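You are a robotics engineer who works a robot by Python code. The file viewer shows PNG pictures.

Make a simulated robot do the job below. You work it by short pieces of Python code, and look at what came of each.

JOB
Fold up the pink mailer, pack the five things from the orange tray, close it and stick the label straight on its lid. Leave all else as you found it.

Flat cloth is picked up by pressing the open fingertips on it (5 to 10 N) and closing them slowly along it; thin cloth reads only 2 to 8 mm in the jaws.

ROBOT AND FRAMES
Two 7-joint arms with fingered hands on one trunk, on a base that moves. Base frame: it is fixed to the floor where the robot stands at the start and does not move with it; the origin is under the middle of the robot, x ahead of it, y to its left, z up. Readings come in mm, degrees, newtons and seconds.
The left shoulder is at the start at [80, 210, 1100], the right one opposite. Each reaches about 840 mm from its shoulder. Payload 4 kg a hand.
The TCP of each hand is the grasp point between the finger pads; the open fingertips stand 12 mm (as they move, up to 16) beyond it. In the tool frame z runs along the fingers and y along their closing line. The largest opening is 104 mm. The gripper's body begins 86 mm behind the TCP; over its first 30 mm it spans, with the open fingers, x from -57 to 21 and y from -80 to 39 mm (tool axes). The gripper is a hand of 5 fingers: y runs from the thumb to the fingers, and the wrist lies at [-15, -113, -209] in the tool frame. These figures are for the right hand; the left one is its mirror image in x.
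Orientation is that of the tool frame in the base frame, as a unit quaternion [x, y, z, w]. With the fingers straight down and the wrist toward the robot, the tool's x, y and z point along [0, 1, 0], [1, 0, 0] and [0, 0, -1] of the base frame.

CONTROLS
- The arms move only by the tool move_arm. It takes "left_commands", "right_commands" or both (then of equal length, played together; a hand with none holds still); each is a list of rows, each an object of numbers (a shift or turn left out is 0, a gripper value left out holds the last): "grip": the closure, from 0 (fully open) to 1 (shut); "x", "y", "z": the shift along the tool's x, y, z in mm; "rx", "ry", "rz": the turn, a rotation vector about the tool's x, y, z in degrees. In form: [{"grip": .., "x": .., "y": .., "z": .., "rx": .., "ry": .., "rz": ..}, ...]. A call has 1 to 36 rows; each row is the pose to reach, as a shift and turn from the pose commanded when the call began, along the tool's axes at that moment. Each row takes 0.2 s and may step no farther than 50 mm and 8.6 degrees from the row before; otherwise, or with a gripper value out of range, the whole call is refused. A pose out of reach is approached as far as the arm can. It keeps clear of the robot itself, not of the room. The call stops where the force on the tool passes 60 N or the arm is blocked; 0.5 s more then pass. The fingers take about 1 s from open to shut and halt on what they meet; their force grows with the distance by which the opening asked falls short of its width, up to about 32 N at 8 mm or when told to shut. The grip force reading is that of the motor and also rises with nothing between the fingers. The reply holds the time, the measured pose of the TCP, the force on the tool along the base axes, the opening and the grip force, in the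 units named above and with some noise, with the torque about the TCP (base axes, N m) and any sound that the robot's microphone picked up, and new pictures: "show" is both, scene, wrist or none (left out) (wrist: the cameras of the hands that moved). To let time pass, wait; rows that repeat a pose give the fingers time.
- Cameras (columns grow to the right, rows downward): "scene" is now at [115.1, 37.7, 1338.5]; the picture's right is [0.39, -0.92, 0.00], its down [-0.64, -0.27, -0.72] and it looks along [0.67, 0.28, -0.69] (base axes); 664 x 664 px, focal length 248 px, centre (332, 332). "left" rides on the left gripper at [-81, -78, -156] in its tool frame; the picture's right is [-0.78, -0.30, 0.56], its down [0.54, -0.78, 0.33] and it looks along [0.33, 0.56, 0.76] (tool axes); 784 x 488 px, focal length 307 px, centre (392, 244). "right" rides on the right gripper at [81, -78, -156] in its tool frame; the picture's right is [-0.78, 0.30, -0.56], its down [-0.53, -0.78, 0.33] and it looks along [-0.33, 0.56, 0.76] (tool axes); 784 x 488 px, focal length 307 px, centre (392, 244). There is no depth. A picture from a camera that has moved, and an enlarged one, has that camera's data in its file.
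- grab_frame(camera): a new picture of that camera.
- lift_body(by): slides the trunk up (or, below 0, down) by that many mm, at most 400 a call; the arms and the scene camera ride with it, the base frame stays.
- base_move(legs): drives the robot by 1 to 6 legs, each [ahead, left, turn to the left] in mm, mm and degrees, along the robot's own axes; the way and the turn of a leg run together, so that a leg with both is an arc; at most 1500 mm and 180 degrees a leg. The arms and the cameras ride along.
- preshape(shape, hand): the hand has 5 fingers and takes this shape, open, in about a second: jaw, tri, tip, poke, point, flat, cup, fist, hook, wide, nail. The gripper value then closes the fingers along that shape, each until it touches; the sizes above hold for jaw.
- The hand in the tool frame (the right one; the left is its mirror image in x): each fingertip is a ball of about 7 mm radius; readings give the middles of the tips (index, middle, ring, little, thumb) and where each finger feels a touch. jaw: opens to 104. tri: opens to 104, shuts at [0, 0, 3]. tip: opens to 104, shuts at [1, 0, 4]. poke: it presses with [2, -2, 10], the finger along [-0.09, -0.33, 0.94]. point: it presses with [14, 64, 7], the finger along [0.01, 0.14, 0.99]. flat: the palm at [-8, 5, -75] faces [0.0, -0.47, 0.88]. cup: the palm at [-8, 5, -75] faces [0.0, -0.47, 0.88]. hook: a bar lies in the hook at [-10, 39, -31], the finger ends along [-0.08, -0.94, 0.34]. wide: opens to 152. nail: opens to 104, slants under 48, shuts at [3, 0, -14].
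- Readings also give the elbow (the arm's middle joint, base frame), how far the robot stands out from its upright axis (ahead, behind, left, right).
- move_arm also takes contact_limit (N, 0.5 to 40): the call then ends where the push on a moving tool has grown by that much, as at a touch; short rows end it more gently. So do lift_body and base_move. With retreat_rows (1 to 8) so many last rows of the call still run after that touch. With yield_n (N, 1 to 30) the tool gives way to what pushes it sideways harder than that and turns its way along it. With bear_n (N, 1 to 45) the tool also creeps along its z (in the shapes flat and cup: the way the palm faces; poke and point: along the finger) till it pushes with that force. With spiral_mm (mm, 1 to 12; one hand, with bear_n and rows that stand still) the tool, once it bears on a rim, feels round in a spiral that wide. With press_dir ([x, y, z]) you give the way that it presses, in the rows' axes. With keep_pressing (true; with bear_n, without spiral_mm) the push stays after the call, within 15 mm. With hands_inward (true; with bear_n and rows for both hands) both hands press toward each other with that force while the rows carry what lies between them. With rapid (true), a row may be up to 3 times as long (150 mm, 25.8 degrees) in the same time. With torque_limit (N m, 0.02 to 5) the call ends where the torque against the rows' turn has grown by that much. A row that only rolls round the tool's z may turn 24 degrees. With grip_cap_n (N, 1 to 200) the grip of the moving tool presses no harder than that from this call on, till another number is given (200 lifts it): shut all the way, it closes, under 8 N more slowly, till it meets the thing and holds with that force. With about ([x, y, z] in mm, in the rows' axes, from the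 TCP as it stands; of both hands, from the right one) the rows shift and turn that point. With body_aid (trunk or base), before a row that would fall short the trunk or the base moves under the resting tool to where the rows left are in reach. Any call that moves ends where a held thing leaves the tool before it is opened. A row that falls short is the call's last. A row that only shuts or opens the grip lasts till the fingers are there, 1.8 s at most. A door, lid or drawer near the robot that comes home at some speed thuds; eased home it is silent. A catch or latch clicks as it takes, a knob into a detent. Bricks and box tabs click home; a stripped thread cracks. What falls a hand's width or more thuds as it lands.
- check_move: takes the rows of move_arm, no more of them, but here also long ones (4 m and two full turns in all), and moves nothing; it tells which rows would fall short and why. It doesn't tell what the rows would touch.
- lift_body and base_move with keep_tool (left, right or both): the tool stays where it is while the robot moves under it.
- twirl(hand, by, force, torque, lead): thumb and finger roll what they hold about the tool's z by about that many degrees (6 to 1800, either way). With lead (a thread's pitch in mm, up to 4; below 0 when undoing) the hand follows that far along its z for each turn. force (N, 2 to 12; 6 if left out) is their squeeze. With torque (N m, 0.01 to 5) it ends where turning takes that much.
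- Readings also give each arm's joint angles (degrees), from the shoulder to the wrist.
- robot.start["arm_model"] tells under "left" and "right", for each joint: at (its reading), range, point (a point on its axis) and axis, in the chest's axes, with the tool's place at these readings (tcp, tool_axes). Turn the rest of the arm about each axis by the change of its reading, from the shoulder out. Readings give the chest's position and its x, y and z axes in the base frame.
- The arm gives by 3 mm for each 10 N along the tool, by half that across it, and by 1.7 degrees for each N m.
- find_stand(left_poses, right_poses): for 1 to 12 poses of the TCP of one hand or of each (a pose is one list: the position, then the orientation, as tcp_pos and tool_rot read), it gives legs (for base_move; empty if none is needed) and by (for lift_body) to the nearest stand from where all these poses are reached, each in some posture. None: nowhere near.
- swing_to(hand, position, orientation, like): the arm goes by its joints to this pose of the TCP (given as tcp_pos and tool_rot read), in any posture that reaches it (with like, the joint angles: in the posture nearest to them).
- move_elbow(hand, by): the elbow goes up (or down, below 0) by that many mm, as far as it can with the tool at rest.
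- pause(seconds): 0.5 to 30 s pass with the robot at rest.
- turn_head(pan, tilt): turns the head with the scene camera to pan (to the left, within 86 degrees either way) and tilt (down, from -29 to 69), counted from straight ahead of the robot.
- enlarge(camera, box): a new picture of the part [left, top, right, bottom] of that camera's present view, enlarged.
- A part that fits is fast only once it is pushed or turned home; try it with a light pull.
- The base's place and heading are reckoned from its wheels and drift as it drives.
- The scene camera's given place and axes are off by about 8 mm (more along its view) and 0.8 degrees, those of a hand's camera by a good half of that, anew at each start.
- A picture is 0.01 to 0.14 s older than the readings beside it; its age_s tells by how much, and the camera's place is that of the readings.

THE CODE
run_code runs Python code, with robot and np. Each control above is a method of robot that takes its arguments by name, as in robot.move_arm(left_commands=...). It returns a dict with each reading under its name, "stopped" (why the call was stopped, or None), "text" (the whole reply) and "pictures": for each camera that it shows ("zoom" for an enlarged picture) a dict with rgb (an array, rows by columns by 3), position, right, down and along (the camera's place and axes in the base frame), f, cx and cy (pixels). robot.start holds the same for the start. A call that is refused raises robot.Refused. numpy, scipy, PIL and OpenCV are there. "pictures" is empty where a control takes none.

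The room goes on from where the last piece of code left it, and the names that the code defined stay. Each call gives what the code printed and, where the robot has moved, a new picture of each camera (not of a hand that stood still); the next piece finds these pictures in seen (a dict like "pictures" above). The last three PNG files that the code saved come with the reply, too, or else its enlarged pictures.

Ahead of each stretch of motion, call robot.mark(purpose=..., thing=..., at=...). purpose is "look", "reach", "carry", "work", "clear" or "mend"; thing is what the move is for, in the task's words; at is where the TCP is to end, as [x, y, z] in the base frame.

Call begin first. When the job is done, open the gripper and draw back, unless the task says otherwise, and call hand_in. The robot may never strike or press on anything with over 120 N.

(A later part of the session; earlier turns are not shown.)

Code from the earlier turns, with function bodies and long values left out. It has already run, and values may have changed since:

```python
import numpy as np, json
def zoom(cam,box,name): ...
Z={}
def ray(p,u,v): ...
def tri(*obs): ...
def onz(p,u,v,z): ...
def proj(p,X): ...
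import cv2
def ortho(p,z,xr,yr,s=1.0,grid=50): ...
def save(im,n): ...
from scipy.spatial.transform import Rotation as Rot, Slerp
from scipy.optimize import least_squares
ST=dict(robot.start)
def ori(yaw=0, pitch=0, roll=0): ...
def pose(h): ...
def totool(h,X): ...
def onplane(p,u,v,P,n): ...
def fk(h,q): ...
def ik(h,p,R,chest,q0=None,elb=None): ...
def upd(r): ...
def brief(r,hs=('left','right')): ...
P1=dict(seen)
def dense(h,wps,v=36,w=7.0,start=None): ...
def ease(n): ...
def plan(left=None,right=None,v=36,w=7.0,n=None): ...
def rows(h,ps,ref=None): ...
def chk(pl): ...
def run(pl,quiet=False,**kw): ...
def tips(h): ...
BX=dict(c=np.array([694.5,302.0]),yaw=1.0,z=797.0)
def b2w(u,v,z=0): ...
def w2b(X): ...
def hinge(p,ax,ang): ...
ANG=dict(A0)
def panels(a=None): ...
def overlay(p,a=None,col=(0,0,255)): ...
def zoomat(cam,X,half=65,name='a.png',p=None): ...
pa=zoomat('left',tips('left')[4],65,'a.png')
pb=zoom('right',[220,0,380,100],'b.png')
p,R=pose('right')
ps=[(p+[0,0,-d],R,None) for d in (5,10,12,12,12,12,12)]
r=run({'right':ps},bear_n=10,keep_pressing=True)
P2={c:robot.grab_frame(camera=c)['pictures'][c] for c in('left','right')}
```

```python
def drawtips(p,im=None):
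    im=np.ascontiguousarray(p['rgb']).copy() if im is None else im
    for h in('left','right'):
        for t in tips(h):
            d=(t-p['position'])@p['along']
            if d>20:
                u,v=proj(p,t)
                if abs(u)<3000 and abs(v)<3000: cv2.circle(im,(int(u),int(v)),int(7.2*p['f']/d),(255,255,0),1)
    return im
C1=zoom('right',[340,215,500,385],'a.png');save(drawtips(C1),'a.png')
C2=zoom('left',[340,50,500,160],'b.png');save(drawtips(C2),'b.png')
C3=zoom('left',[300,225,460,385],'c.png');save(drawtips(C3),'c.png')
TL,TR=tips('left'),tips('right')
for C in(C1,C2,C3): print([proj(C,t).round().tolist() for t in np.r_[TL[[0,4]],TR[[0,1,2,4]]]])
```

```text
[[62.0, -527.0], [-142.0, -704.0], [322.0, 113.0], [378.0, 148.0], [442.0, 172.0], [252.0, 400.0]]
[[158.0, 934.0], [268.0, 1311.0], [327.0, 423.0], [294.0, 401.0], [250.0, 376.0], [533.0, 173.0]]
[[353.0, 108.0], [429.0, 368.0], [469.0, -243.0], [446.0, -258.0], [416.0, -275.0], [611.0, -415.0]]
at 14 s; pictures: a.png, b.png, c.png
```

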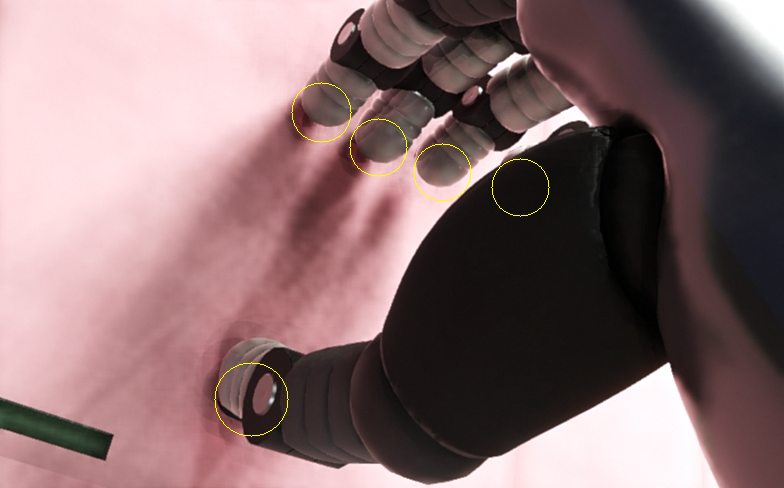

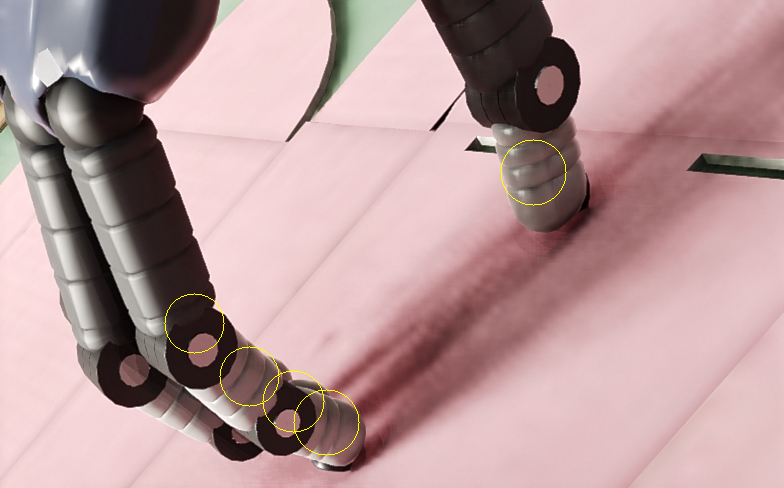

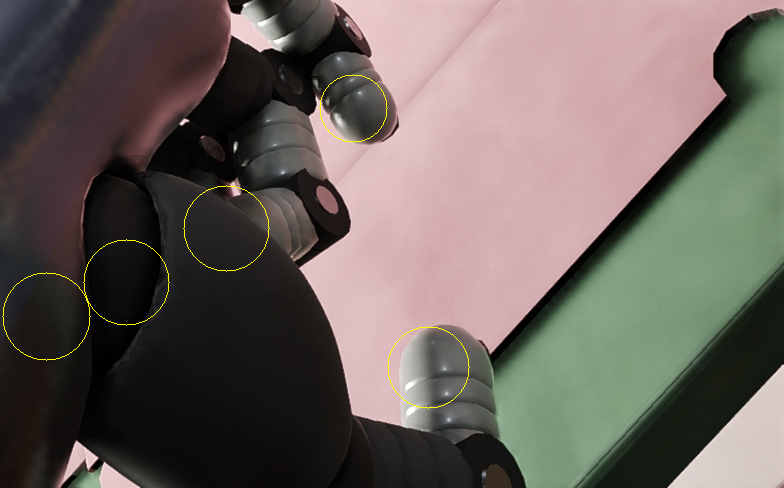

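```python
def o2px(p,z,x1,y1,s,c,r): return proj(p,[x1-r/s,y1-c/s,z])
OBS=[]
def addo(cam,p,z,x1,y1,s,d,grp=1):
    for k,(c,r) in d.items(): OBS.append((cam,p,k,o2px(p,z,x1,y1,s,c,r),grp,0.6))
addo('left',P2['left'],803.4,800,520,2.2,dict(A=(727,428),B=(729,579),N=(477,562),S1=(717,344),C=(721,88),eR=(886,538),eL=(67,553),cL=(125,579),cR=(830,566)))
addo('right',P2['right'],803.4,800,520,2.2,dict(A=(727,409),B=(729,567),N=(472,549),S1=(717,327),S2=(713,148),S3=(218,338),S4=(215,159),C=(720,64),D=(212,421),E=(205,76),F=(216,577)))
addo('scene',Z['s4'],803.4,800,520,2.2,dict(A=(731,399),B=(733,556),N=(476,539),S1=(721,315),S3=(219,324),S4=(216,145),E=(204,61),eL=(57,529)))
addo('right',P1['right'],798,1100,680,1.3,dict(S3=(342,582),S4=(339,475),D=(337,633),E=(332,424),F=(340,727),N=(495,711),B=(649,721),eL=(244,706),cL=(279,722),eR=(746,696),cR=(714,712),iLf=(135,628),iLb=(131,438),iRf=(850,612),tL=(338,137)))
addo('scene',Z['s3'],798,1100,680,1.3,dict(iLf=(131,623),iRf=(841,609),iRb=(836,424),S1=(635,573),S2=(633,466),A=(640,622),B=(643,716),C=(636,415),F=(334,721),eL=(239,701),eR=(737,691),tL=(332,130),tR=(619,124),dL=(251,170),dR=(704,162)))
for k,uv in dict(iLf=(617,178),iLb=(534,104)).items(): OBS.append(('left',P1['left'],k,np.array(uv,float),1,1.0))
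# before the drive
for k,uv in dict(A=(330,303),B=(258,388),C=(445,166),eR=(403,446),S1=(356,260),S2=(416,190),iRf=(556,450),iRb=(615,317),dR=(589,105),tR=(541,36),cR=(350,437)).items(): OBS.append(('right',Z['r1'],k,np.array(uv,float),0,0.8))
for k,uv in dict(A=(383,147),B=(489,222),C=(206,25),eR=(646,63),S1=(325,119),S2=(236,57),cR=(607,124)).items(): OBS.append(('left',Z['l2'],k,np.array(uv,float),0,0.8))
for k,uv in dict(D=(366,327),F=(412,408),E=(290,187),S3=(351,283),S4=(311,211),eL=(302,460),cL=(341,452),iLb=(141,328),dL=(178,113),tL=(224,44)).items(): OBS.append(('left',Z['l1'],k,np.array(uv,float),0,0.8))
for k,uv in dict(A=(445,447),B=(416,507),D=(191,372),F=(150,426),S1=(456,415),S3=(217,349),S4=(258,298),E=(273,276),iLf=(53,326),eL=(89,391),eR=(514,518)).items(): OBS.append(('scene',Z['s1'],k,np.array(uv,float),0,1.0))
FIX=[('right',C1,TR[0],(326,102),.5),('right',C1,TR[1],(381,138),.5),('right',C1,TR[2],(443,161),.5),('right',C1,TR[4],(255,376),2),('left',C2,TR[0],(336,436),1),('left',C2,TR[4],(548,194),2),('left',C3,TL[0],(365,111),.5),('left',C3,TL[4],(447,370),1.5),('right',pb,TL[0],(393,222),1.5),
 ('scene',Z['s4'],TR[0],o2px(Z['s4'],803.4,800,520,2.2,528,224),1.5),('scene',Z['s4'],TR[4],o2px(Z['s4'],803.4,800,520,2.2,680,226),2)]
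names=sorted({o[2] for o in OBS});cams=['scene','left','right']
def corr(p,c):
    A=np.array([p['right'],p['down'],p['along']]).T;q=dict(p);q['position']=p['position']+A@c[:3]
    B=A@Rot.from_rotvec(np.radians(c[3:])).as_matrix();q['right'],q['down'],q['along']=B.T;return q
x0=np.zeros(22+2*len(names))
for i,k in enumerate(names):
    o=[o for o in OBS if o[2]==k][0];x0[22+2*i:24+2*i]=onz(o[1],*o[3],803.4)[:2]
def res(x):
    C={c:x[6*i:6*i+6] for i,c in enumerate(cams)};out=[]
    for cam,p,k,uv,g,s in OBS:
        i=names.index(k);X=np.r_[x[22+2*i:24+2*i],803.4+x[21]]
        if g==0: X=Rot.from_euler('z',x[20],degrees=True).apply(X-[190,330,0])+[190+x[18],330+x[19],0]
        q=corr(p,C[cam]);out+=list((proj(q,X)-uv)*((X-q['position'])@q['along'])/q['f']/s)
    for cam,p,X,uv,s in FIX:
        q=corr(p,C[cam]);out+=list((proj(q,X)-uv)*((X-q['position'])@q['along'])/q['f']/s)
    for c,(a,b) in zip(cams,((6,.6),(3,.35),(3,.35))): out+=list(C[c][:3]/a)+list(C[c][3:]/b)
    return np.r_[out,x[18]/4,x[19]/4,x[20]/.3,x[21]/.7]
s=least_squares(res,x0,loss='soft_l1');x=s.x
CAL={c:x[6*i:6*i+6] for i,c in enumerate(cams)};print({c:v.round(2) for c,v in CAL.items()},x[18:22].round(2),np.sqrt(np.mean(res(x)**2)))
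PT={k:x[22+2*i:24+2*i].round(1) for i,k in enumerate(names)};print(PT)
print(res(x)[2*len(OBS):2*len(OBS)+2*len(FIX)].round(1))
```

```text
{'scene': array([-2.99,  0.83, -7.6 , -0.3 ,  0.4 ,  0.01]), 'left': array([-2.76, -1.47, -3.  ,  0.13,  0.07, -0.04]), 'right': array([-1.88,  2.96, -5.07,  0.05,  0.16,  0.12])} [ 1.11  0.06 -0.14 -0.03] 0.6569548335386213
{'A': array([611.9, 184.8]), 'B': array([540.1, 183.9]), 'C': array([770.8, 187.5]), 'D': array([607.5, 422.6]), 'E': array([766.4, 425.3]), 'F': array([535.9, 420.5]), 'N': array([548., 302.]), 'S1': array([650. , 189.3]), 'S2': array([732.1, 190.7]), 'S3': array([646.1, 418.6]), 'S4': array([728. , 420.3]), 'cL': array([539.9, 466.8]), 'cR': array([546.7, 135.5]), 'dL': array([957.4, 482.9]), 'dR': array([963.9, 135.3]), 'eL': array([552.2, 493.2]), 'eR': array([559.1, 110.8]), 'iLb': array([756.7, 578.9]), 'iLf': array([611.9, 576.2]), 'iRb': array([764. ,  33.8]), 'iRf': array([622.7,  30.8]), 'tL': array([987.5, 420.4]), 'tR': array([992.9, 200. ])}
[ 0.3 -0.8  0.5 -1.4  0.6 -1.1  0.6  0.1  0.3  0.3 -0.6 -0.3  0.6  2.3
 -0.4  0.3  0.3  2.1  0.5 -0.5 -0.2 -1.4]
at 14 s; pictures: none, as the robot has not moved
```

```python
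BX.update(c=np.array([689.2,305.0]),yaw=1.06);W2,L2,H=78.3,119.0,72.7
def cal(p,cam): return corr(p,CAL[cam])
def zc(cam,box,name=None):
    p=cal(robot.enlarge(camera=cam,box=[int(b) for b in box])['pictures']['zoom'],cam)
    if name: save(p['rgb'],name)
    return p
def grab(cam): return cal(robot.grab_frame(camera=cam)['pictures'][cam],cam)
def zat(cam,X,half=65,name=None):
    p=grab(cam);u,v=proj(p,X);Hh,Ww=p['rgb'].shape[:2];hv=half*Hh/Ww
    u=min(max(u,half),Ww-half);v=min(max(v,hv),Hh-hv)
    return zc(cam,[u-half,v-hv,u+half,v+hv],name)
pl,Rl=pose('left')
print('thumb IP',totool('left',onplane(cal(C3,'left'),499,481,pl-9*Rl[:,0],Rl[:,0])))
print('index DIP,PIP',totool('left',onplane(cal(pb,'right'),477,289,pl-8*Rl[:,0],Rl[:,0])),totool('left',onplane(cal(pb,'right'),582,172,pl-10*Rl[:,0],Rl[:,0])))
def tdir(h,d): return (pose(h)[1].T@np.array(d,float)).round(3).tolist()
robot.mark(purpose='reach',thing='pink mailer front wall',at=(pl+[1,0,-21]).round().tolist())
ps=[(pl+[min(1,d/10),0,-d],Rl,None) for d in (7,14,17,17,17,17,17)]
r=run({'left':ps},bear_n=3,press_dir=tdir('left',[0,0,-1]));print(tips('left'),r.get('left_mean force'),r['left_fingertips'])
zat('left',tips('left')[4],65,'a.png');zat('right',tips('left')[4],65,'b.png')
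```

```text
thumb IP [ -9.  -50.9 -22.6]
index DIP,PIP [ -8.   44.5 -20.7] [-10.   55.7 -43.4]
t 15.2 stopped: None
left [551.0, 373.7, 799.5] [0.815, 0.57, 0.06, 0.084] F [0.0, -0.5, 3.9] gap 41.0 gf 0.1 q [74.9, -58.6, -36.8, 105.0, 24.9, -42.5, -94.4]
  >> left_touch: [-, -, -, -, [3.4, -30.6, -7.7]]
  >> right_touch: [[9.8, 35.3, 11.6], [-7.5, 32.5, 12.1], -, -, [2.4, -38.0, 12.1]]
[[572.6 364.5 818.1]
 [541.6 386.8 845.1]
 [543.3 403.8 851.5]
 [544.2 415.3 858.2]
 [521.8 383.3 808.4]] [0.04, -0.08, 0.69] [[-1.2, 26.8, -13.4], [9.2, -3.7, -47.3], [25.7, -6.5, -54.4], [36.9, -8.2, -61.6], [-1.0, -28.2, -15.0]]
at 15 s; pictures: scene, left, a.png, b.png
```

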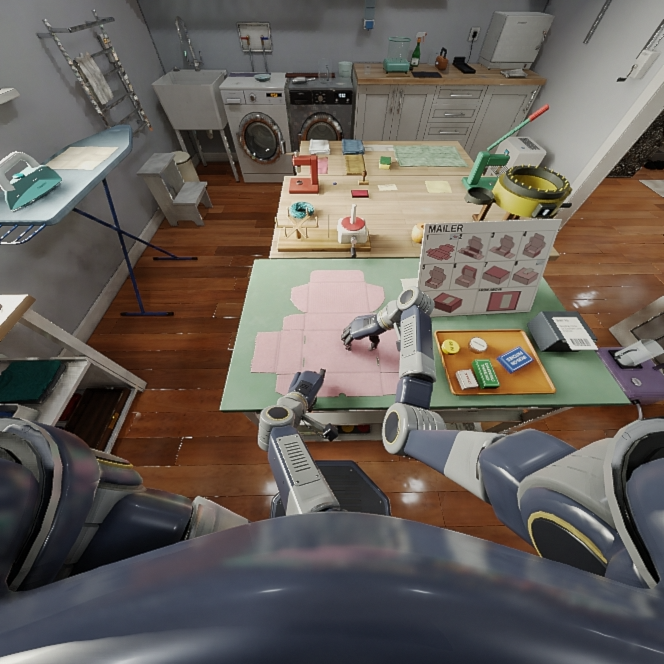

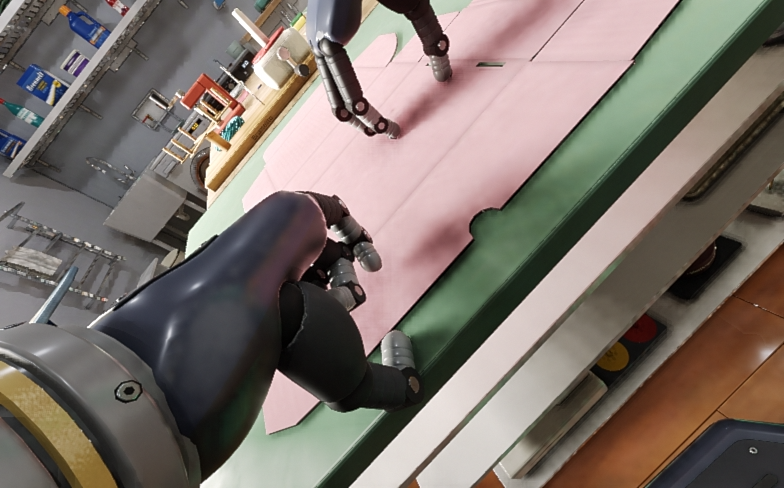

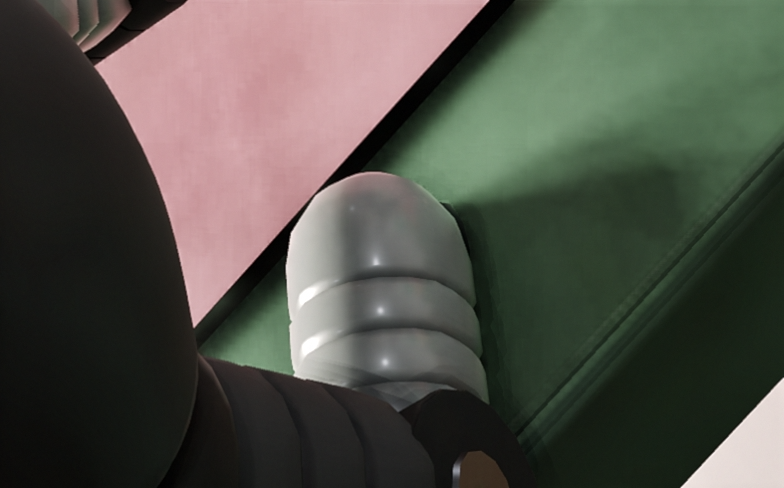

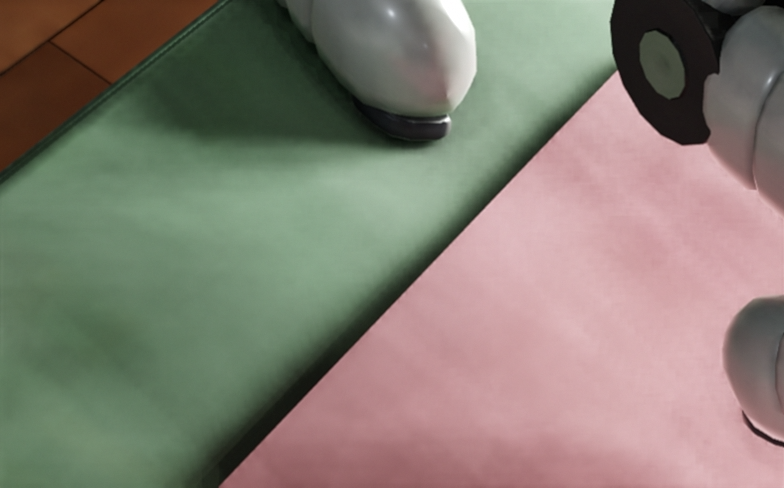

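```python
pl,Rl=pose('left')
robot.mark(purpose='work',thing='pink mailer front wall',at=(pl+[14,0,0]).round().tolist())
ps=[(pl+[d,0,0],Rl,None) for d in (3,6,9,12,14,14)]
r=run({'left':ps},bear_n=3,press_dir=tdir('left',[0,0,-1]));print(tips('left'),r.get('left_mean force'),r['left_fingertips'],r['right_force'])
zat('left',tips('left')[4],65,'a.png');zat('right',tips('left')[4],65,'b.png')
```

```text
t 16.9 stopped: None
left [563.9, 374.0, 799.6] [0.815, 0.571, 0.057, 0.083] F [-3.8, 0.3, 0.7] gap 41.3 gf 0.1 q [77.7, -58.1, -39.3, 103.9, 21.9, -42.9, -92.8]
  >> left_touch: [-, -, -, -, [2.4, -25.6, -6.0]]
  >> right_touch: [[9.1, 34.3, 12.2], [-7.0, 31.7, 12.4], -, -, [2.4, -38.4, 12.3]]
[[585.7 364.9 818.1]
 [554.8 387.2 845.2]
 [556.5 404.1 851.5]
 [557.4 415.7 858.2]
 [534.4 383.3 809. ]] None [[-1.2, 26.8, -13.4], [9.2, -3.7, -47.3], [25.7, -6.5, -54.4], [36.9, -8.2, -61.6], [-1.4, -28.4, -15.4]] [1.2, -0.8, 9.8]
at 17 s; pictures: scene, left, a.png, b.png
```

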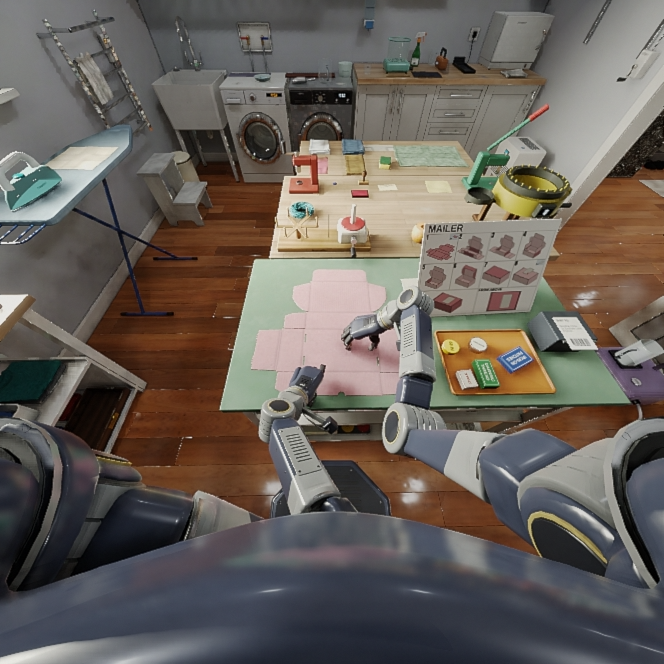

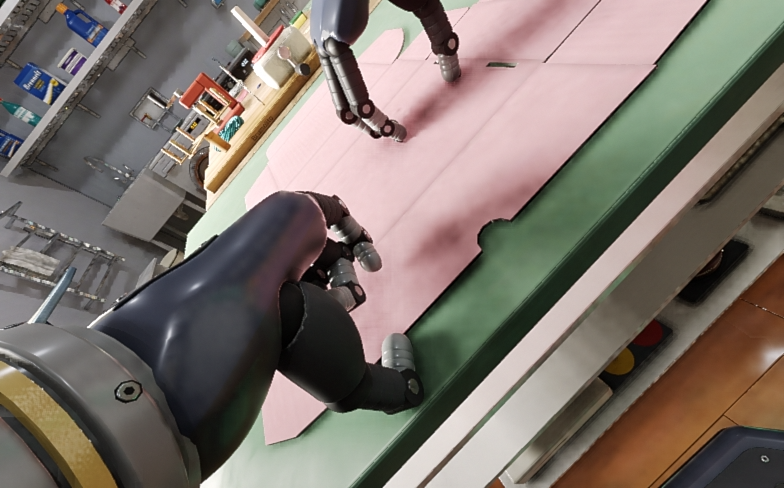

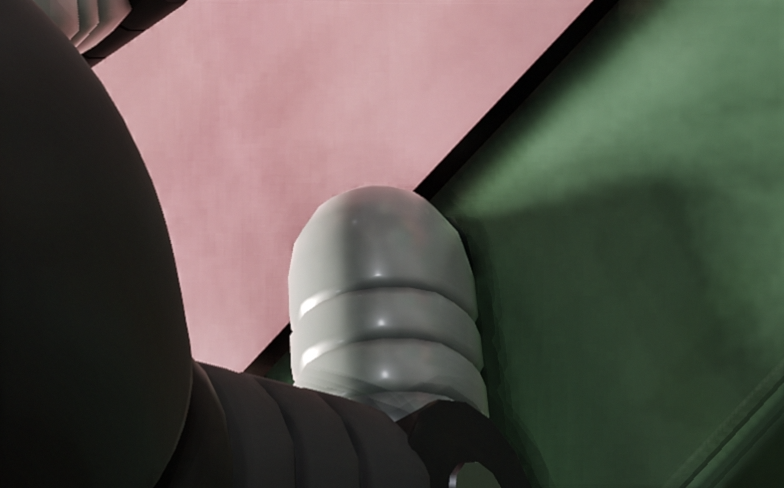

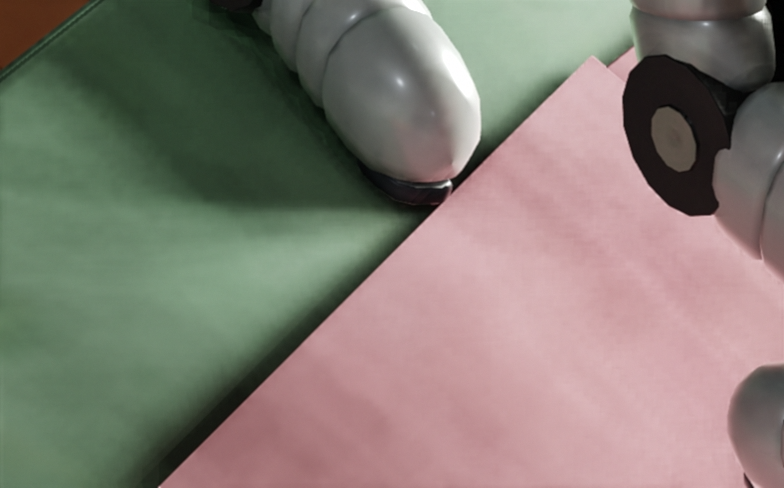

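```python
p,R=pose('right')
robot.mark(purpose='work',thing='hold the pink mailer down',at=p.round().tolist())
r=run({'right':[(p,R,None)]*3},bear_n=20,keep_pressing=True)
pl,Rl=pose('left')
robot.mark(purpose='work',thing='pink mailer front wall',at=(pl+[2,0,14]).round().tolist())
ps=[(pl+[73-np.sqrt(73**2-d*d),0,d],Rl,None) for d in (0,0,1,2.5,5,8,11,14)]
r=run({'left':ps},bear_n=4.5,press_dir=tdir('left',[1,0,0]));print(tips('left'),r['left_fingertips'],r['right_force'])
zat('left',tips('left')[4],65,'a.png');zat('right',tips('left')[4],65,'b.png')
```

```text
t 18.1 stopped: None
right [694.7, 243.6, 813.5] [0.044, 0.999, 0.001, 0.003] F [0.7, -1.2, 18.3] gap 52.8 gf 0.0 q [-20.1, 30.6, 32.7, 64.3, 21.1, -92.7, -92.9]
  >> left_touch: [-, -, -, -, [2.9, -24.5, -7.7]]
  >> right_touch: [[10.0, 35.4, 12.1], [-7.7, 31.4, 11.5], -, -, [3.3, -38.4, 11.1]]
t 20.1 stopped: None
left [570.1, 373.0, 812.9] [0.815, 0.571, 0.059, 0.086] F [0.3, 0.6, -0.3] gap 41.6 gf 0.2 q [78.6, -59.3, -41.0, 105.8, 19.3, -44.0, -91.2]
  >> right_touch: [[10.1, 35.3, 12.1], [-8.5, 32.1, 11.9], -, -, [4.2, -37.5, 12.4]]
[[591.7 363.9 831.6]
 [560.7 386.3 858.4]
 [562.3 403.3 864.7]
 [563.2 414.9 871.4]
 [540.7 382.4 821.4]] [[-1.2, 26.8, -13.4], [9.2, -3.7, -47.3], [25.7, -6.5, -54.4], [36.9, -8.2, -61.6], [-1.2, -28.4, -14.7]] [-1.1, -1.1, 20.3]
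at 20 s; pictures: scene, left, a.png, b.png
```

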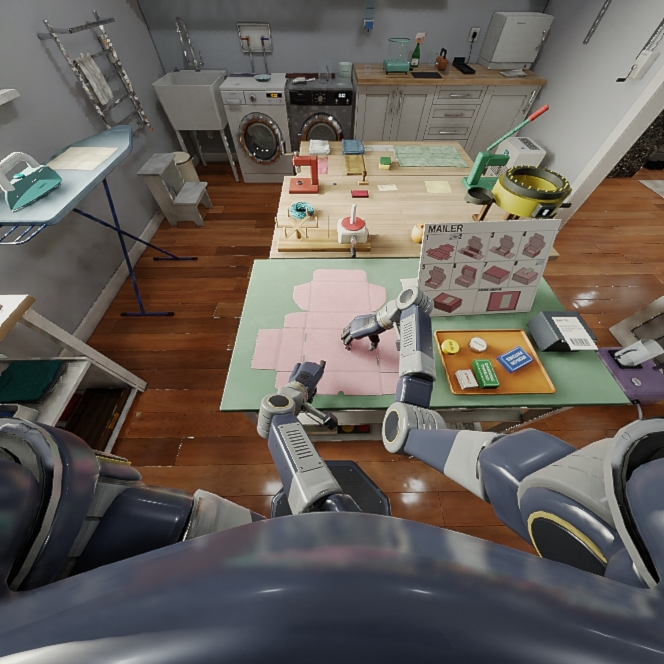

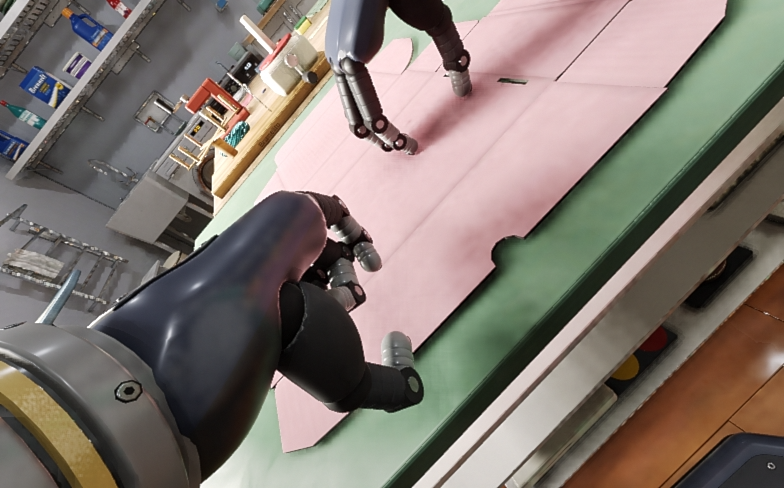

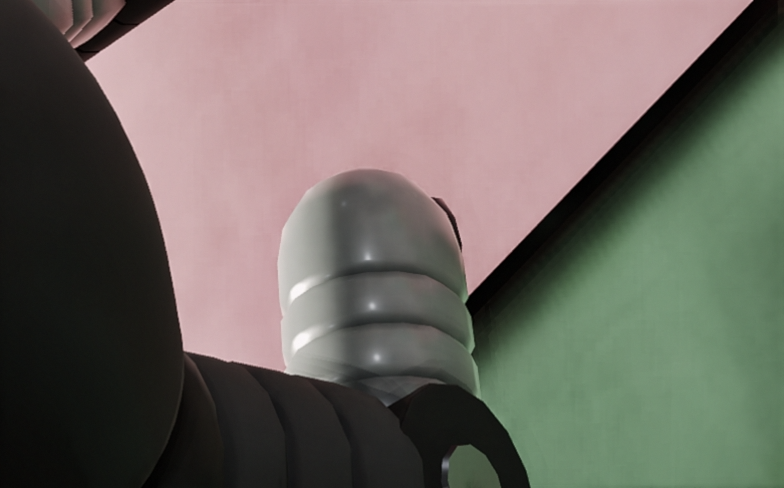

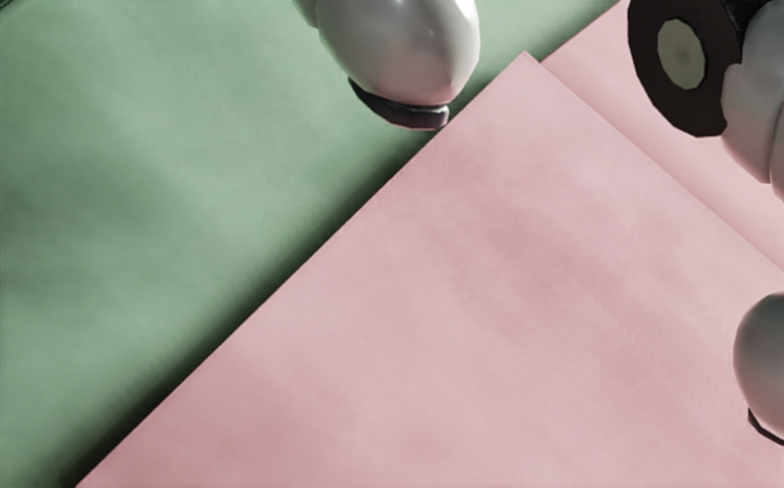

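```python
D1=zc('left',[470,40,730,290],'a.png');D2=zc('right',[0,0,400,360],'b.png');D3=zc('scene',[260,320,420,420],'c.png')
```

```text
at 20 s; pictures: a.png, b.png, c.png
```

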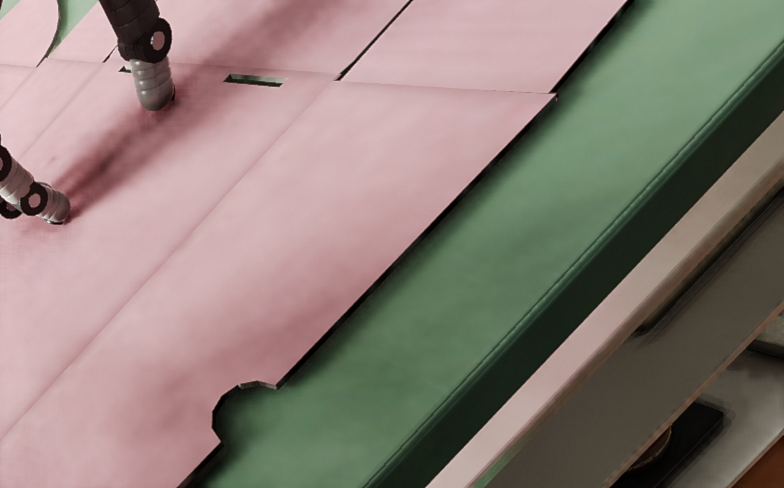

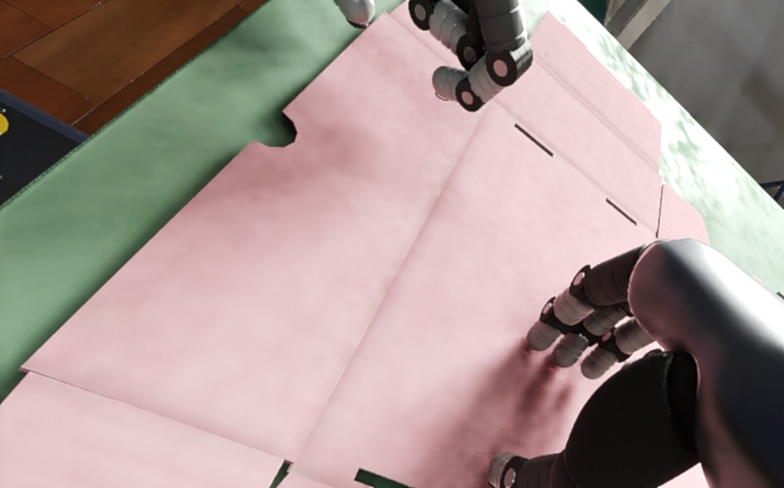

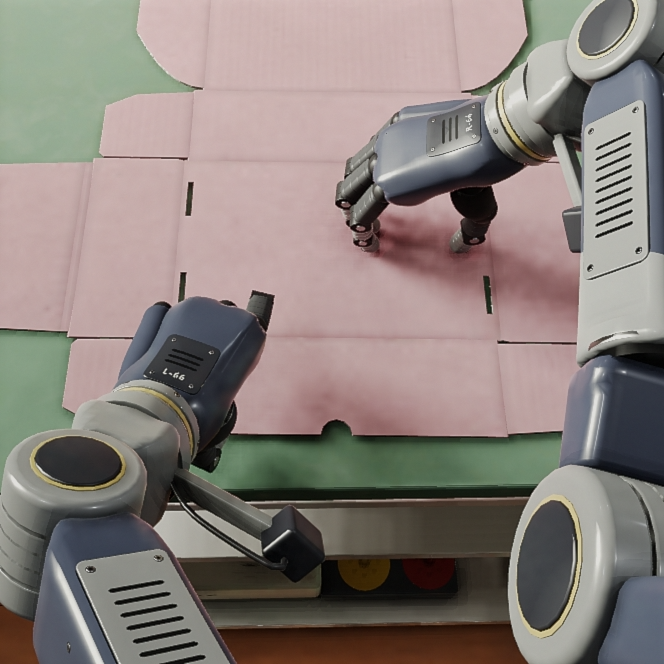

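```python
print('B',tri((D1,557,94),(D2,21,369),(D3,508,437)))
print('A',tri((D1,336,79),(D2,291,461),(D3,498,341)))
print('notch R',tri((D1,277,384),(D2,249,142),(D3,353,435)))
print('notch L',tri((D1,220,440),(D2,282,111),(D3,321,434)))
for nm,(u,v) in dict(E=(187,159),S4=(190,199),S3=(182,287),S1=(488,294),A=(498,341),ilf=(67,336)).items(): print(nm,onz(D3,u,v,803.4))
print(onz(D2,388,13,803.4))
```

```text
B (array([540.8, 187.4, 804.5]), [0.2, 0.3, 0.5])
A (array([612.7, 186.9, 804.2]), [0.2, 0.8, 0.8])
notch R (array([541.5, 293.9, 805.4]), [0.3, 0.4, 0.2])
notch L (array([542. , 316.3, 806.5]), [0.3, 0.2, 0.4])
E [773.4 421.9 803.4]
S4 [734.9 417.2 803.4]
S3 [656.6 418.7 803.4]
S1 [651.1 189.2 803.4]
A [612.9 185.9 803.4]
ilf [616.5 500.  803.4]
[543.7 428.6 803.4]
at 20 s; pictures: none, as the robot has not moved
```

```python
print([onz(D3,u,v,800.4) for u,v in[(300,484),(400,485),(500,486)]])
print([onz(D1,u,v,800.4) for u,v in[(365,487),(600,228),(783,38)]])
print([onz(D2,u,v,800.4) for u,v in[(2,208),(140,102),(268,2)]])
BX.update(c=np.array([693.2,302.0]),yaw=-1.4)
save(overlay(D3),'a.png')
TH=np.array([-1.0,-29.0,-14.7])
for yaw,pit in [(-35,22),(-45,22),(-55,22)]:
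    Rl=ori(yaw,pit);t=np.array([472,432,830.])
    PL=plan(left=[(t-Rl@TH,Rl,0.6),(t+[0,0,-42]-Rl@TH,Rl,0.6),(t+[20,0,-42]-Rl@TH,Rl,0.6)])
    r=robot.check_move(left_commands=rows('left',PL['left']));print(yaw,pit,r['text'].split('\n')[0][:260])
```

```text
[array([509.4, 330.3, 800.4]), array([508.8, 262.9, 800.4]), array([508.1, 195.4, 800.4])]
[array([506.9, 303.8, 800.4]), array([509.9, 221.5, 800.4]), array([510.3, 163.6, 800.4])]
[array([507.5, 228. , 800.4]), array([506.6, 287. , 800.4]), array([504.6, 376.5, 800.4])]
-35 22 every row is in reach
-45 22 every row is in reach
-55 22 every row is in reach
at 20 s; pictures: scene, a.png
```

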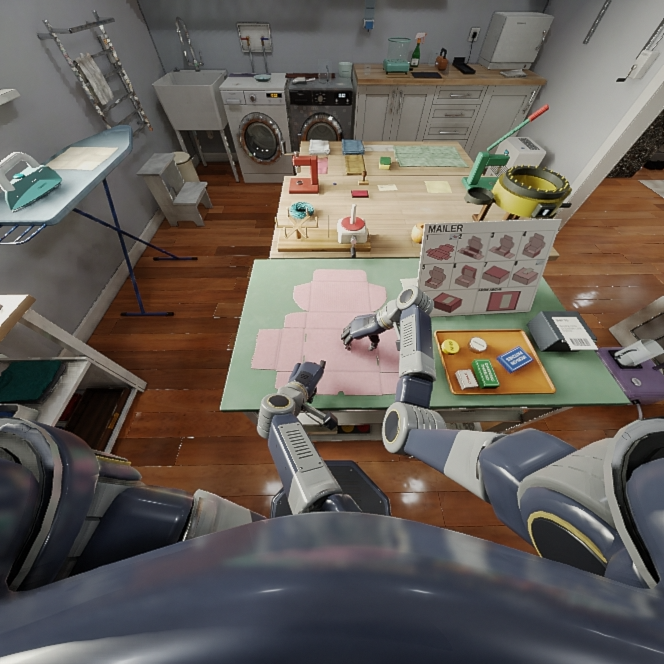

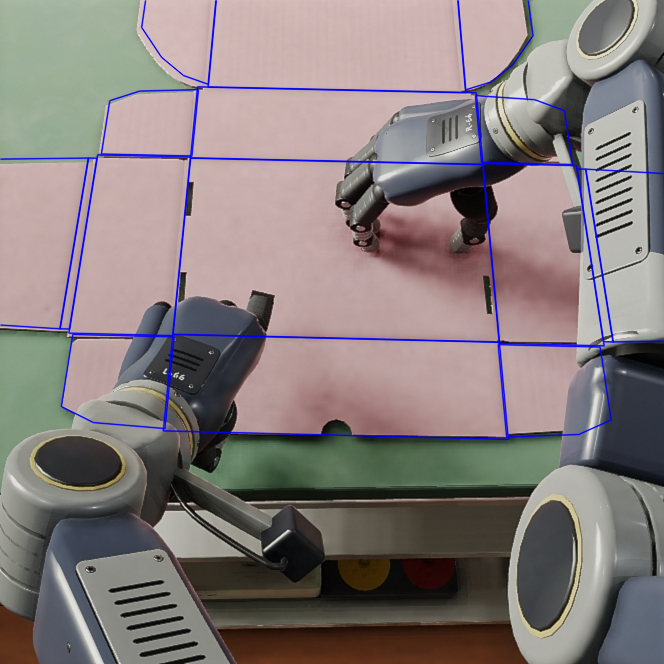

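```python
p,R=pose('right')
tgt=p+[-64,40,0]
robot.mark(purpose='carry',thing='pink mailer',at=tgt.round().tolist())
Rn=Rot.from_euler('z',2,degrees=True).as_matrix()@R
PL=plan(right=[(tgt,Rn,None)],v=12)
ps=[(p,R,None)]+[(a,b,None) for a,b,c in PL['right']]+[(tgt,Rn,None)]
r=run({'right':ps},bear_n=9,keep_pressing=True)
D3=zc('scene',[240,300,440,430],'c.png')
```

```text
t 22.8 stopped: None
right [629.0, 282.0, 815.1] [0.029, 1.0, 0.001, 0.002] F [2.6, -1.7, 9.6] gap 52.4 gf 0.0 q [-30.8, 18.6, 31.8, 79.3, 27.3, -92.0, -84.8]
  >> right_touch: [[10.1, 33.8, 12.3], [-6.7, 32.6, 12.0], -, -, [3.8, -37.6, 10.4]]
at 23 s; pictures: scene, right, c.png
```

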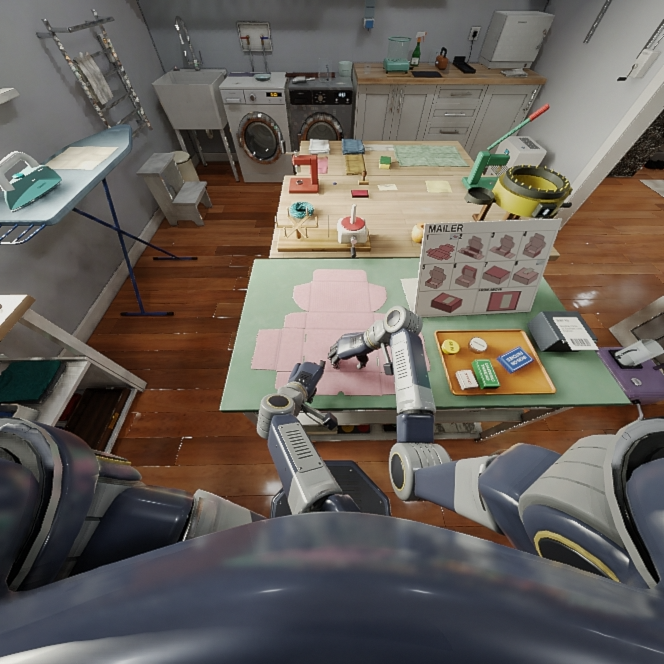

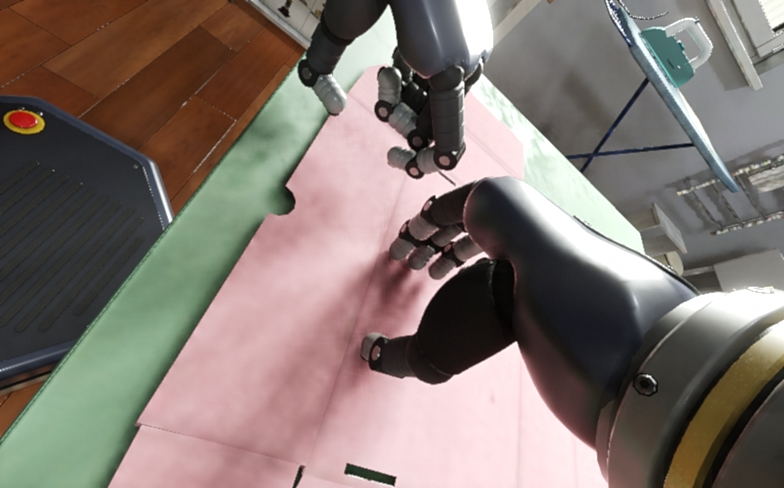

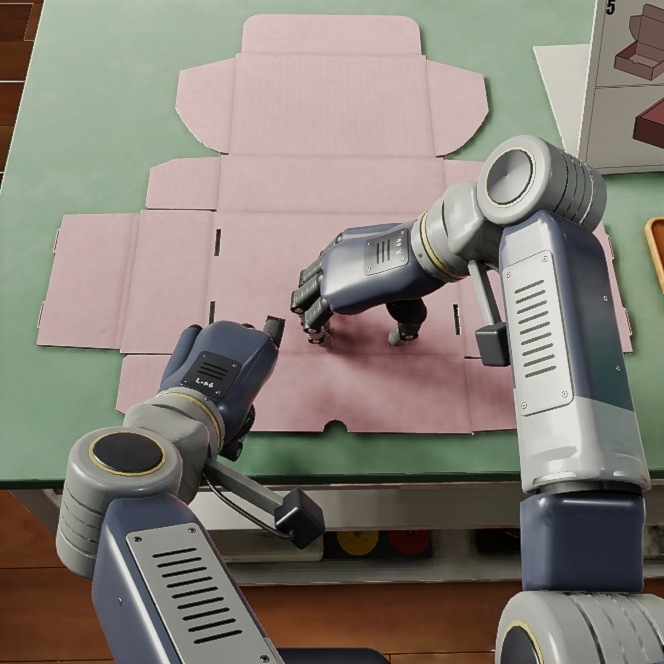

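```python
def panels(a=None):
    a={**ANG,**(a or {})};o={};I=np.eye(4)
    ub=W2+73.5;ut=301.0
    Tf=hinge([-W2,0,0],[0,1,0],a['front']);Tb=hinge([W2,0,0],[0,-1,0],a['back'])
    Tl=Tb@hinge([ub,0,0],[0,-1,0],a['lid']);Tt=Tl@hinge([ut,0,0],[0,-1,0],a['tuck'])
    o['base']=(I,[(-W2,-L2),(W2,-L2),(W2,L2),(-W2,L2)])
    o['front']=(Tf,[(-W2,-118.3),(-W2,118.3),(-W2-H,118.3),(-W2-H,-118.3)])
    o['back']=(Tb,[(W2,-118.3),(W2,118.3),(ub,118.3),(ub,-118.3)])
    o['lid']=(Tl,[(ub,-110),(ub,110),(ut,110),(ut,-110)])
    o['tuck']=(Tt,[(ut,-105),(ut,105),(ut+50,105),(ut+62,99),(ut+67,87),(ut+67,-87),(ut+62,-99),(ut+50,-105)])
    for s,k in((1,'L'),(-1,'R')):
        ax=[s,0,0]
        o['ef'+k]=(Tf@hinge([0,s*117,0],ax,a['ef'+k]),[(-W2-2,s*117),(-W2-2,s*191.3),(-W2-55.3,s*191.3),(-W2-67.6,s*165.7),(-W2-71,s*117)])
        o['eb'+k]=(Tb@hinge([0,s*117,0],ax,a['eb'+k]),[(W2+2,s*117),(W2+2,s*191.3),(W2+55.3,s*191.3),(W2+67.6,s*165.7),(W2+71,s*117)])
        To=hinge([0,s*L2,0],ax,a['o'+k]);Ts=To@hinge([0,s*194,0],ax,a['s'+k]);Ti=Ts@hinge([0,s*201,0],ax,a['i'+k])
        o['o'+k]=(To,[(-W2-.5,s*L2),(W2+.5,s*L2),(W2+.5,s*194),(-W2-.5,s*194)])
        o['s'+k]=(Ts,[(-75,s*194),(75,s*194),(75,s*201),(-75,s*201)])
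        o['i'+k]=(Ti,[(-75,s*201),(75,s*201),(71.7,s*272.7),(-71.7,s*272.7)])
        o['d'+k]=(Tl@hinge([0,s*110,0],ax,a['d'+k]),[(ub+2,s*110),(ub+10,s*131),(ub+30,s*153),(ub+64,s*174),(271.5,s*174),(295,s*110)])
    return {k:np.array([b2w(*x[:3]) for x in np.array([[x,y,0,1] for x,y in pl])@T.T]) for k,(T,pl) in o.items()}
def fit(obs,free=('cx','cy','yaw'),prior=None):
    def setx(x):
        for k,v in zip(free,x):
            if k=='cx':BX['c'][0]=v
            elif k=='cy':BX['c'][1]=v
            elif k in('yaw','z'):BX[k]=v
            else: ANG[k]=v
    x0=np.array([BX['c'][0] if k=='cx' else BX['c'][1] if k=='cy' else BX[k] if k in('yaw','z') else ANG[k] for k in free],float)
    def f(x):
        setx(x);pn=panels();o=[]
        for p,k,i,u,v in obs:
            X=pn[k][i];o+=list((proj(p,X)-[u,v])*((X-p['position'])@p['along'])/p['f'])
        return np.r_[o,(x-x0)*0.01]
    s=least_squares(f,x0,loss='soft_l1',f_scale=2);setx(s.x)
    print({k:round(float(v),1) for k,v in zip(free,s.x)},'res',np.hypot(*f(s.x)[:2*len(obs)].reshape(-1,2).T).round(1))
fit([(D3,'iL',2,62,214),(D3,'iL',3,37,344),(D3,'iR',3,633,351),(D3,'front',3,473,433),(D3,'lid',2,236,54),(D3,'lid',3,426,57),(D3,'dL',4,180,70),(D3,'dR',4,484,74)])
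save(overlay(D3),'a.png')
IR=np.array([6.4,32.8,4.7]);IL=np.array([-1.2,26.8,-13.4])
Rr=ori(12,-8);Rl=ori(-12,-8)
tr=b2w(75+13,-191-11,0);tl=b2w(75+14,232,0)
prr,_=pose('right');pll,_=pose('left')
PL=plan(right=[(prr+[15,-20,25],ori(75,0),.5),(tr+[-15,10,40]-Rr@IR,ori(20,-6),.5),(tr+[0,0,13]-Rr@IR,Rr,.5)],left=[(pll+[25,25,22],ori(-18,8),.6),(tl+[-15,-8,38]-Rl@IL,Rl,.6),(tl+[0,0,13]-Rl@IL,Rl,.6)])
chk(PL);print(tr,tl)
```

```text
{'cx': 693.5, 'cy': 303.7, 'yaw': -0.6} res [1.6 0.6 0.4 0.4 1.4 1.8 1.5 0.9]
CHECK 13 rows: left hand would fall short: row 7, 8, 9, 10, 11, 12, 13 (row 7: joint 1 at its end (1 is at the shoulder); short by 3.0 mm and 0.0 degrees; another posture of the arm reaches the last pose; with body_aid the robot looks for a place from which the rows are in reach)
left fingertips at the last pose, as now bent (base frame): [[787.0, 534.0, 817.0], [763.0, 549.0, 854.0], [765.0, 565.0, 862.0], [767.0, 577.0, 869.0], [734.0, 545.0, 825.0]]
right fingertips at the last pose, as now bent (base frame): [[777.0, 101.0, 813.0], [783.0, 85.0, 812.0], [787.0, 69.0, 816.0], [793.0, 54.0, 828.0], [715.0, 81.0, 823.0]]
[779.23957442 100.71123719 803.4       ] [785.10541083 534.67274696 803.4       ]
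at 23 s; pictures: scene, a.png
```

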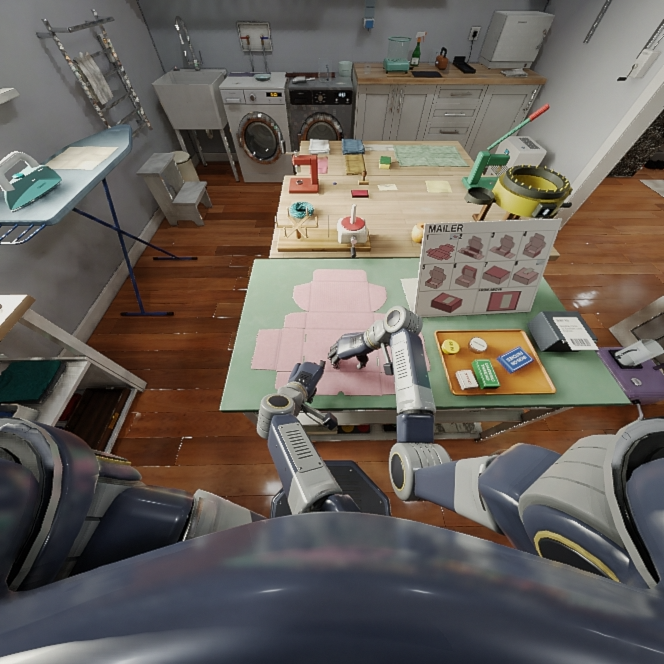

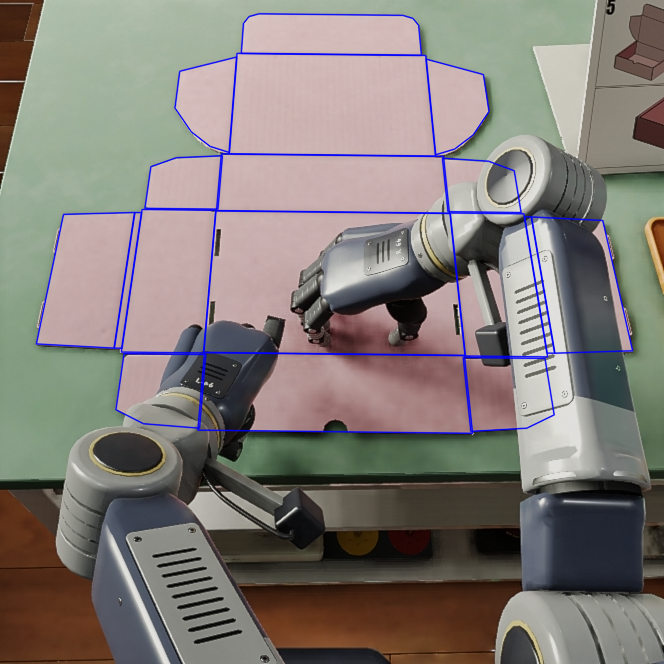

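```python
def ck1(pl):
    r=robot.check_move(**{h+'_commands':rows(h,ps) for h,ps in pl.items()})
    return ' | '.join(l[:230] for l in r['text'].split('\n') if 'fingertips' not in l)
for via,yw in [([600,520,860],-25),([590,560,860],-30),([600,560,860],-45),([620,540,860],-50)]:
  for ye in(-12,-35):
    Rl=ori(ye,-8)
    PL=plan(left=[(via,ori(yw,5),.6),(tl+[-15,5,38]-Rl@IL,Rl,.6),(tl+[0,0,13]-Rl@IL,Rl,.6)])
    print(via,yw,ye,ck1(PL))
ch=np.array(ST['chest position'])
Rl=ori(-12,-8)
for q0 in([20,40,-20,70,0,-60,0],[45,45,-45,70,30,-70,0]):
    q,e=ik('left',tl+[0,0,60]-Rl@IL,Rl,ch,q0);print(q,e)
    print(np.array([fk('left',np.array(ST['left_joint angles'])*(1-t)+q*t)[0]+ch for t in np.linspace(0,1,7)]).round())
```

```text
[600, 520, 860] -25 -12 every row is in reach
[600, 520, 860] -25 -35 every row is in reach
[590, 560, 860] -30 -12 every row is in reach
[590, 560, 860] -30 -35 every row is in reach
[600, 560, 860] -45 -12 every row is in reach
[600, 560, 860] -45 -35 every row is in reach
[620, 540, 860] -50 -12 every row is in reach
[620, 540, 860] -50 -35 every row is in reach
[ 19.  28. -22.  76.  15. -74. -10.] 0.0
[[570. 373. 815.]
 [538. 399. 762.]
 [531. 447. 728.]
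 [555. 501. 719.]
 [608. 542. 737.]
 [679. 557. 782.]
 [756. 540. 853.]]
[ 37.  35. -53.  76.  27. -69.   2.] 0.0
[[570. 373. 815.]
 [575. 392. 785.]
 [587. 420. 765.]
 [610. 454. 758.]
 [647. 489. 768.]
 [697. 518. 798.]
 [756. 535. 852.]]
at 23 s; pictures: scene
```

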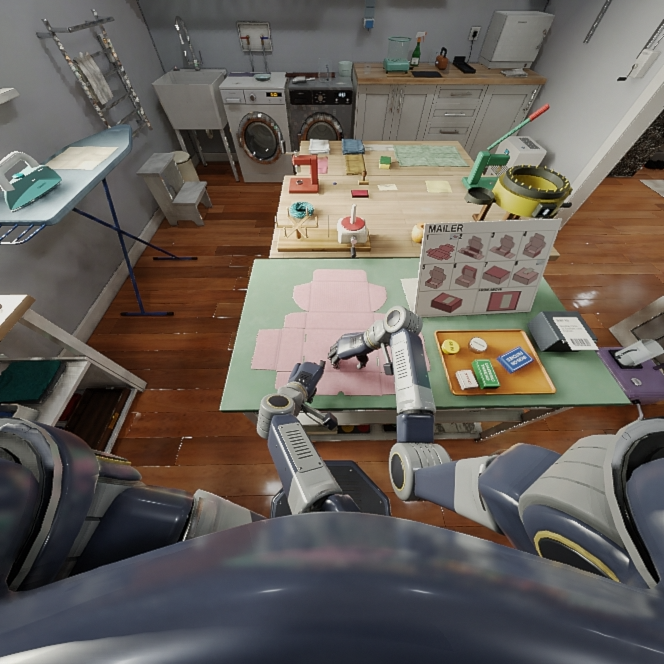

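```python
Rr=ori(10,-8);Rl=ori(-18,-8)
PL=plan(right=[(prr+[15,-20,25],ori(75,0),.5),(tr+[-15,10,40]-Rr@IR,ori(18,-6),.5),(tr+[0,0,13]-Rr@IR,Rr,.5)],left=[([600,520,860],ori(-25,5),.6),(tl+[-15,5,38]-Rl@IL,Rl,.6),(tl+[0,0,13]-Rl@IL,Rl,.6)])
print(ck1(PL))
robot.mark(purpose='reach',thing='pink mailer side walls',at=(tr+[0,0,13]-Rr@IR).round().tolist())
r=run(PL);print(tips('left'),tips('right'),r['left_elbow'])
save(overlay(zat('left',tips('left')[0],100)),'a.png');save(overlay(zat('right',tips('right')[0],100)),'b.png')
```

```text
every row is in reach
t 26.7 stopped: None
left [760.7, 545.0, 805.6] [0.808, 0.585, -0.041, -0.055] F [0.7, 0.3, -0.5] gap 41.6 gf 0.0 q [40.6, 36.7, -61.1, 68.5, 34.1, -59.4, -5.1]
right [748.5, 90.7, 821.1] [0.639, 0.766, -0.056, -0.047] F [-0.9, -0.1, 0.1] gap 52.5 gf 0.1 q [-18.6, 28.6, 42.2, 74.2, -3.2, -71.7, -34.0]
[[787.3 535.  815.2]
 [766.3 552.9 852.9]
 [769.7 569.2 860.3]
 [772.5 580.1 867.7]
 [735.5 552.  824.1]] [[779.9 102.2 812.7]
 [781.1  85.5 812.4]
 [787.7  69.4 815.6]
 [792.3  55.7 828.1]
 [715.   84.4 822.9]] [394.0, 670.7, 1022.5]
at 27 s; pictures: scene, right, left, a.png, b.png
```

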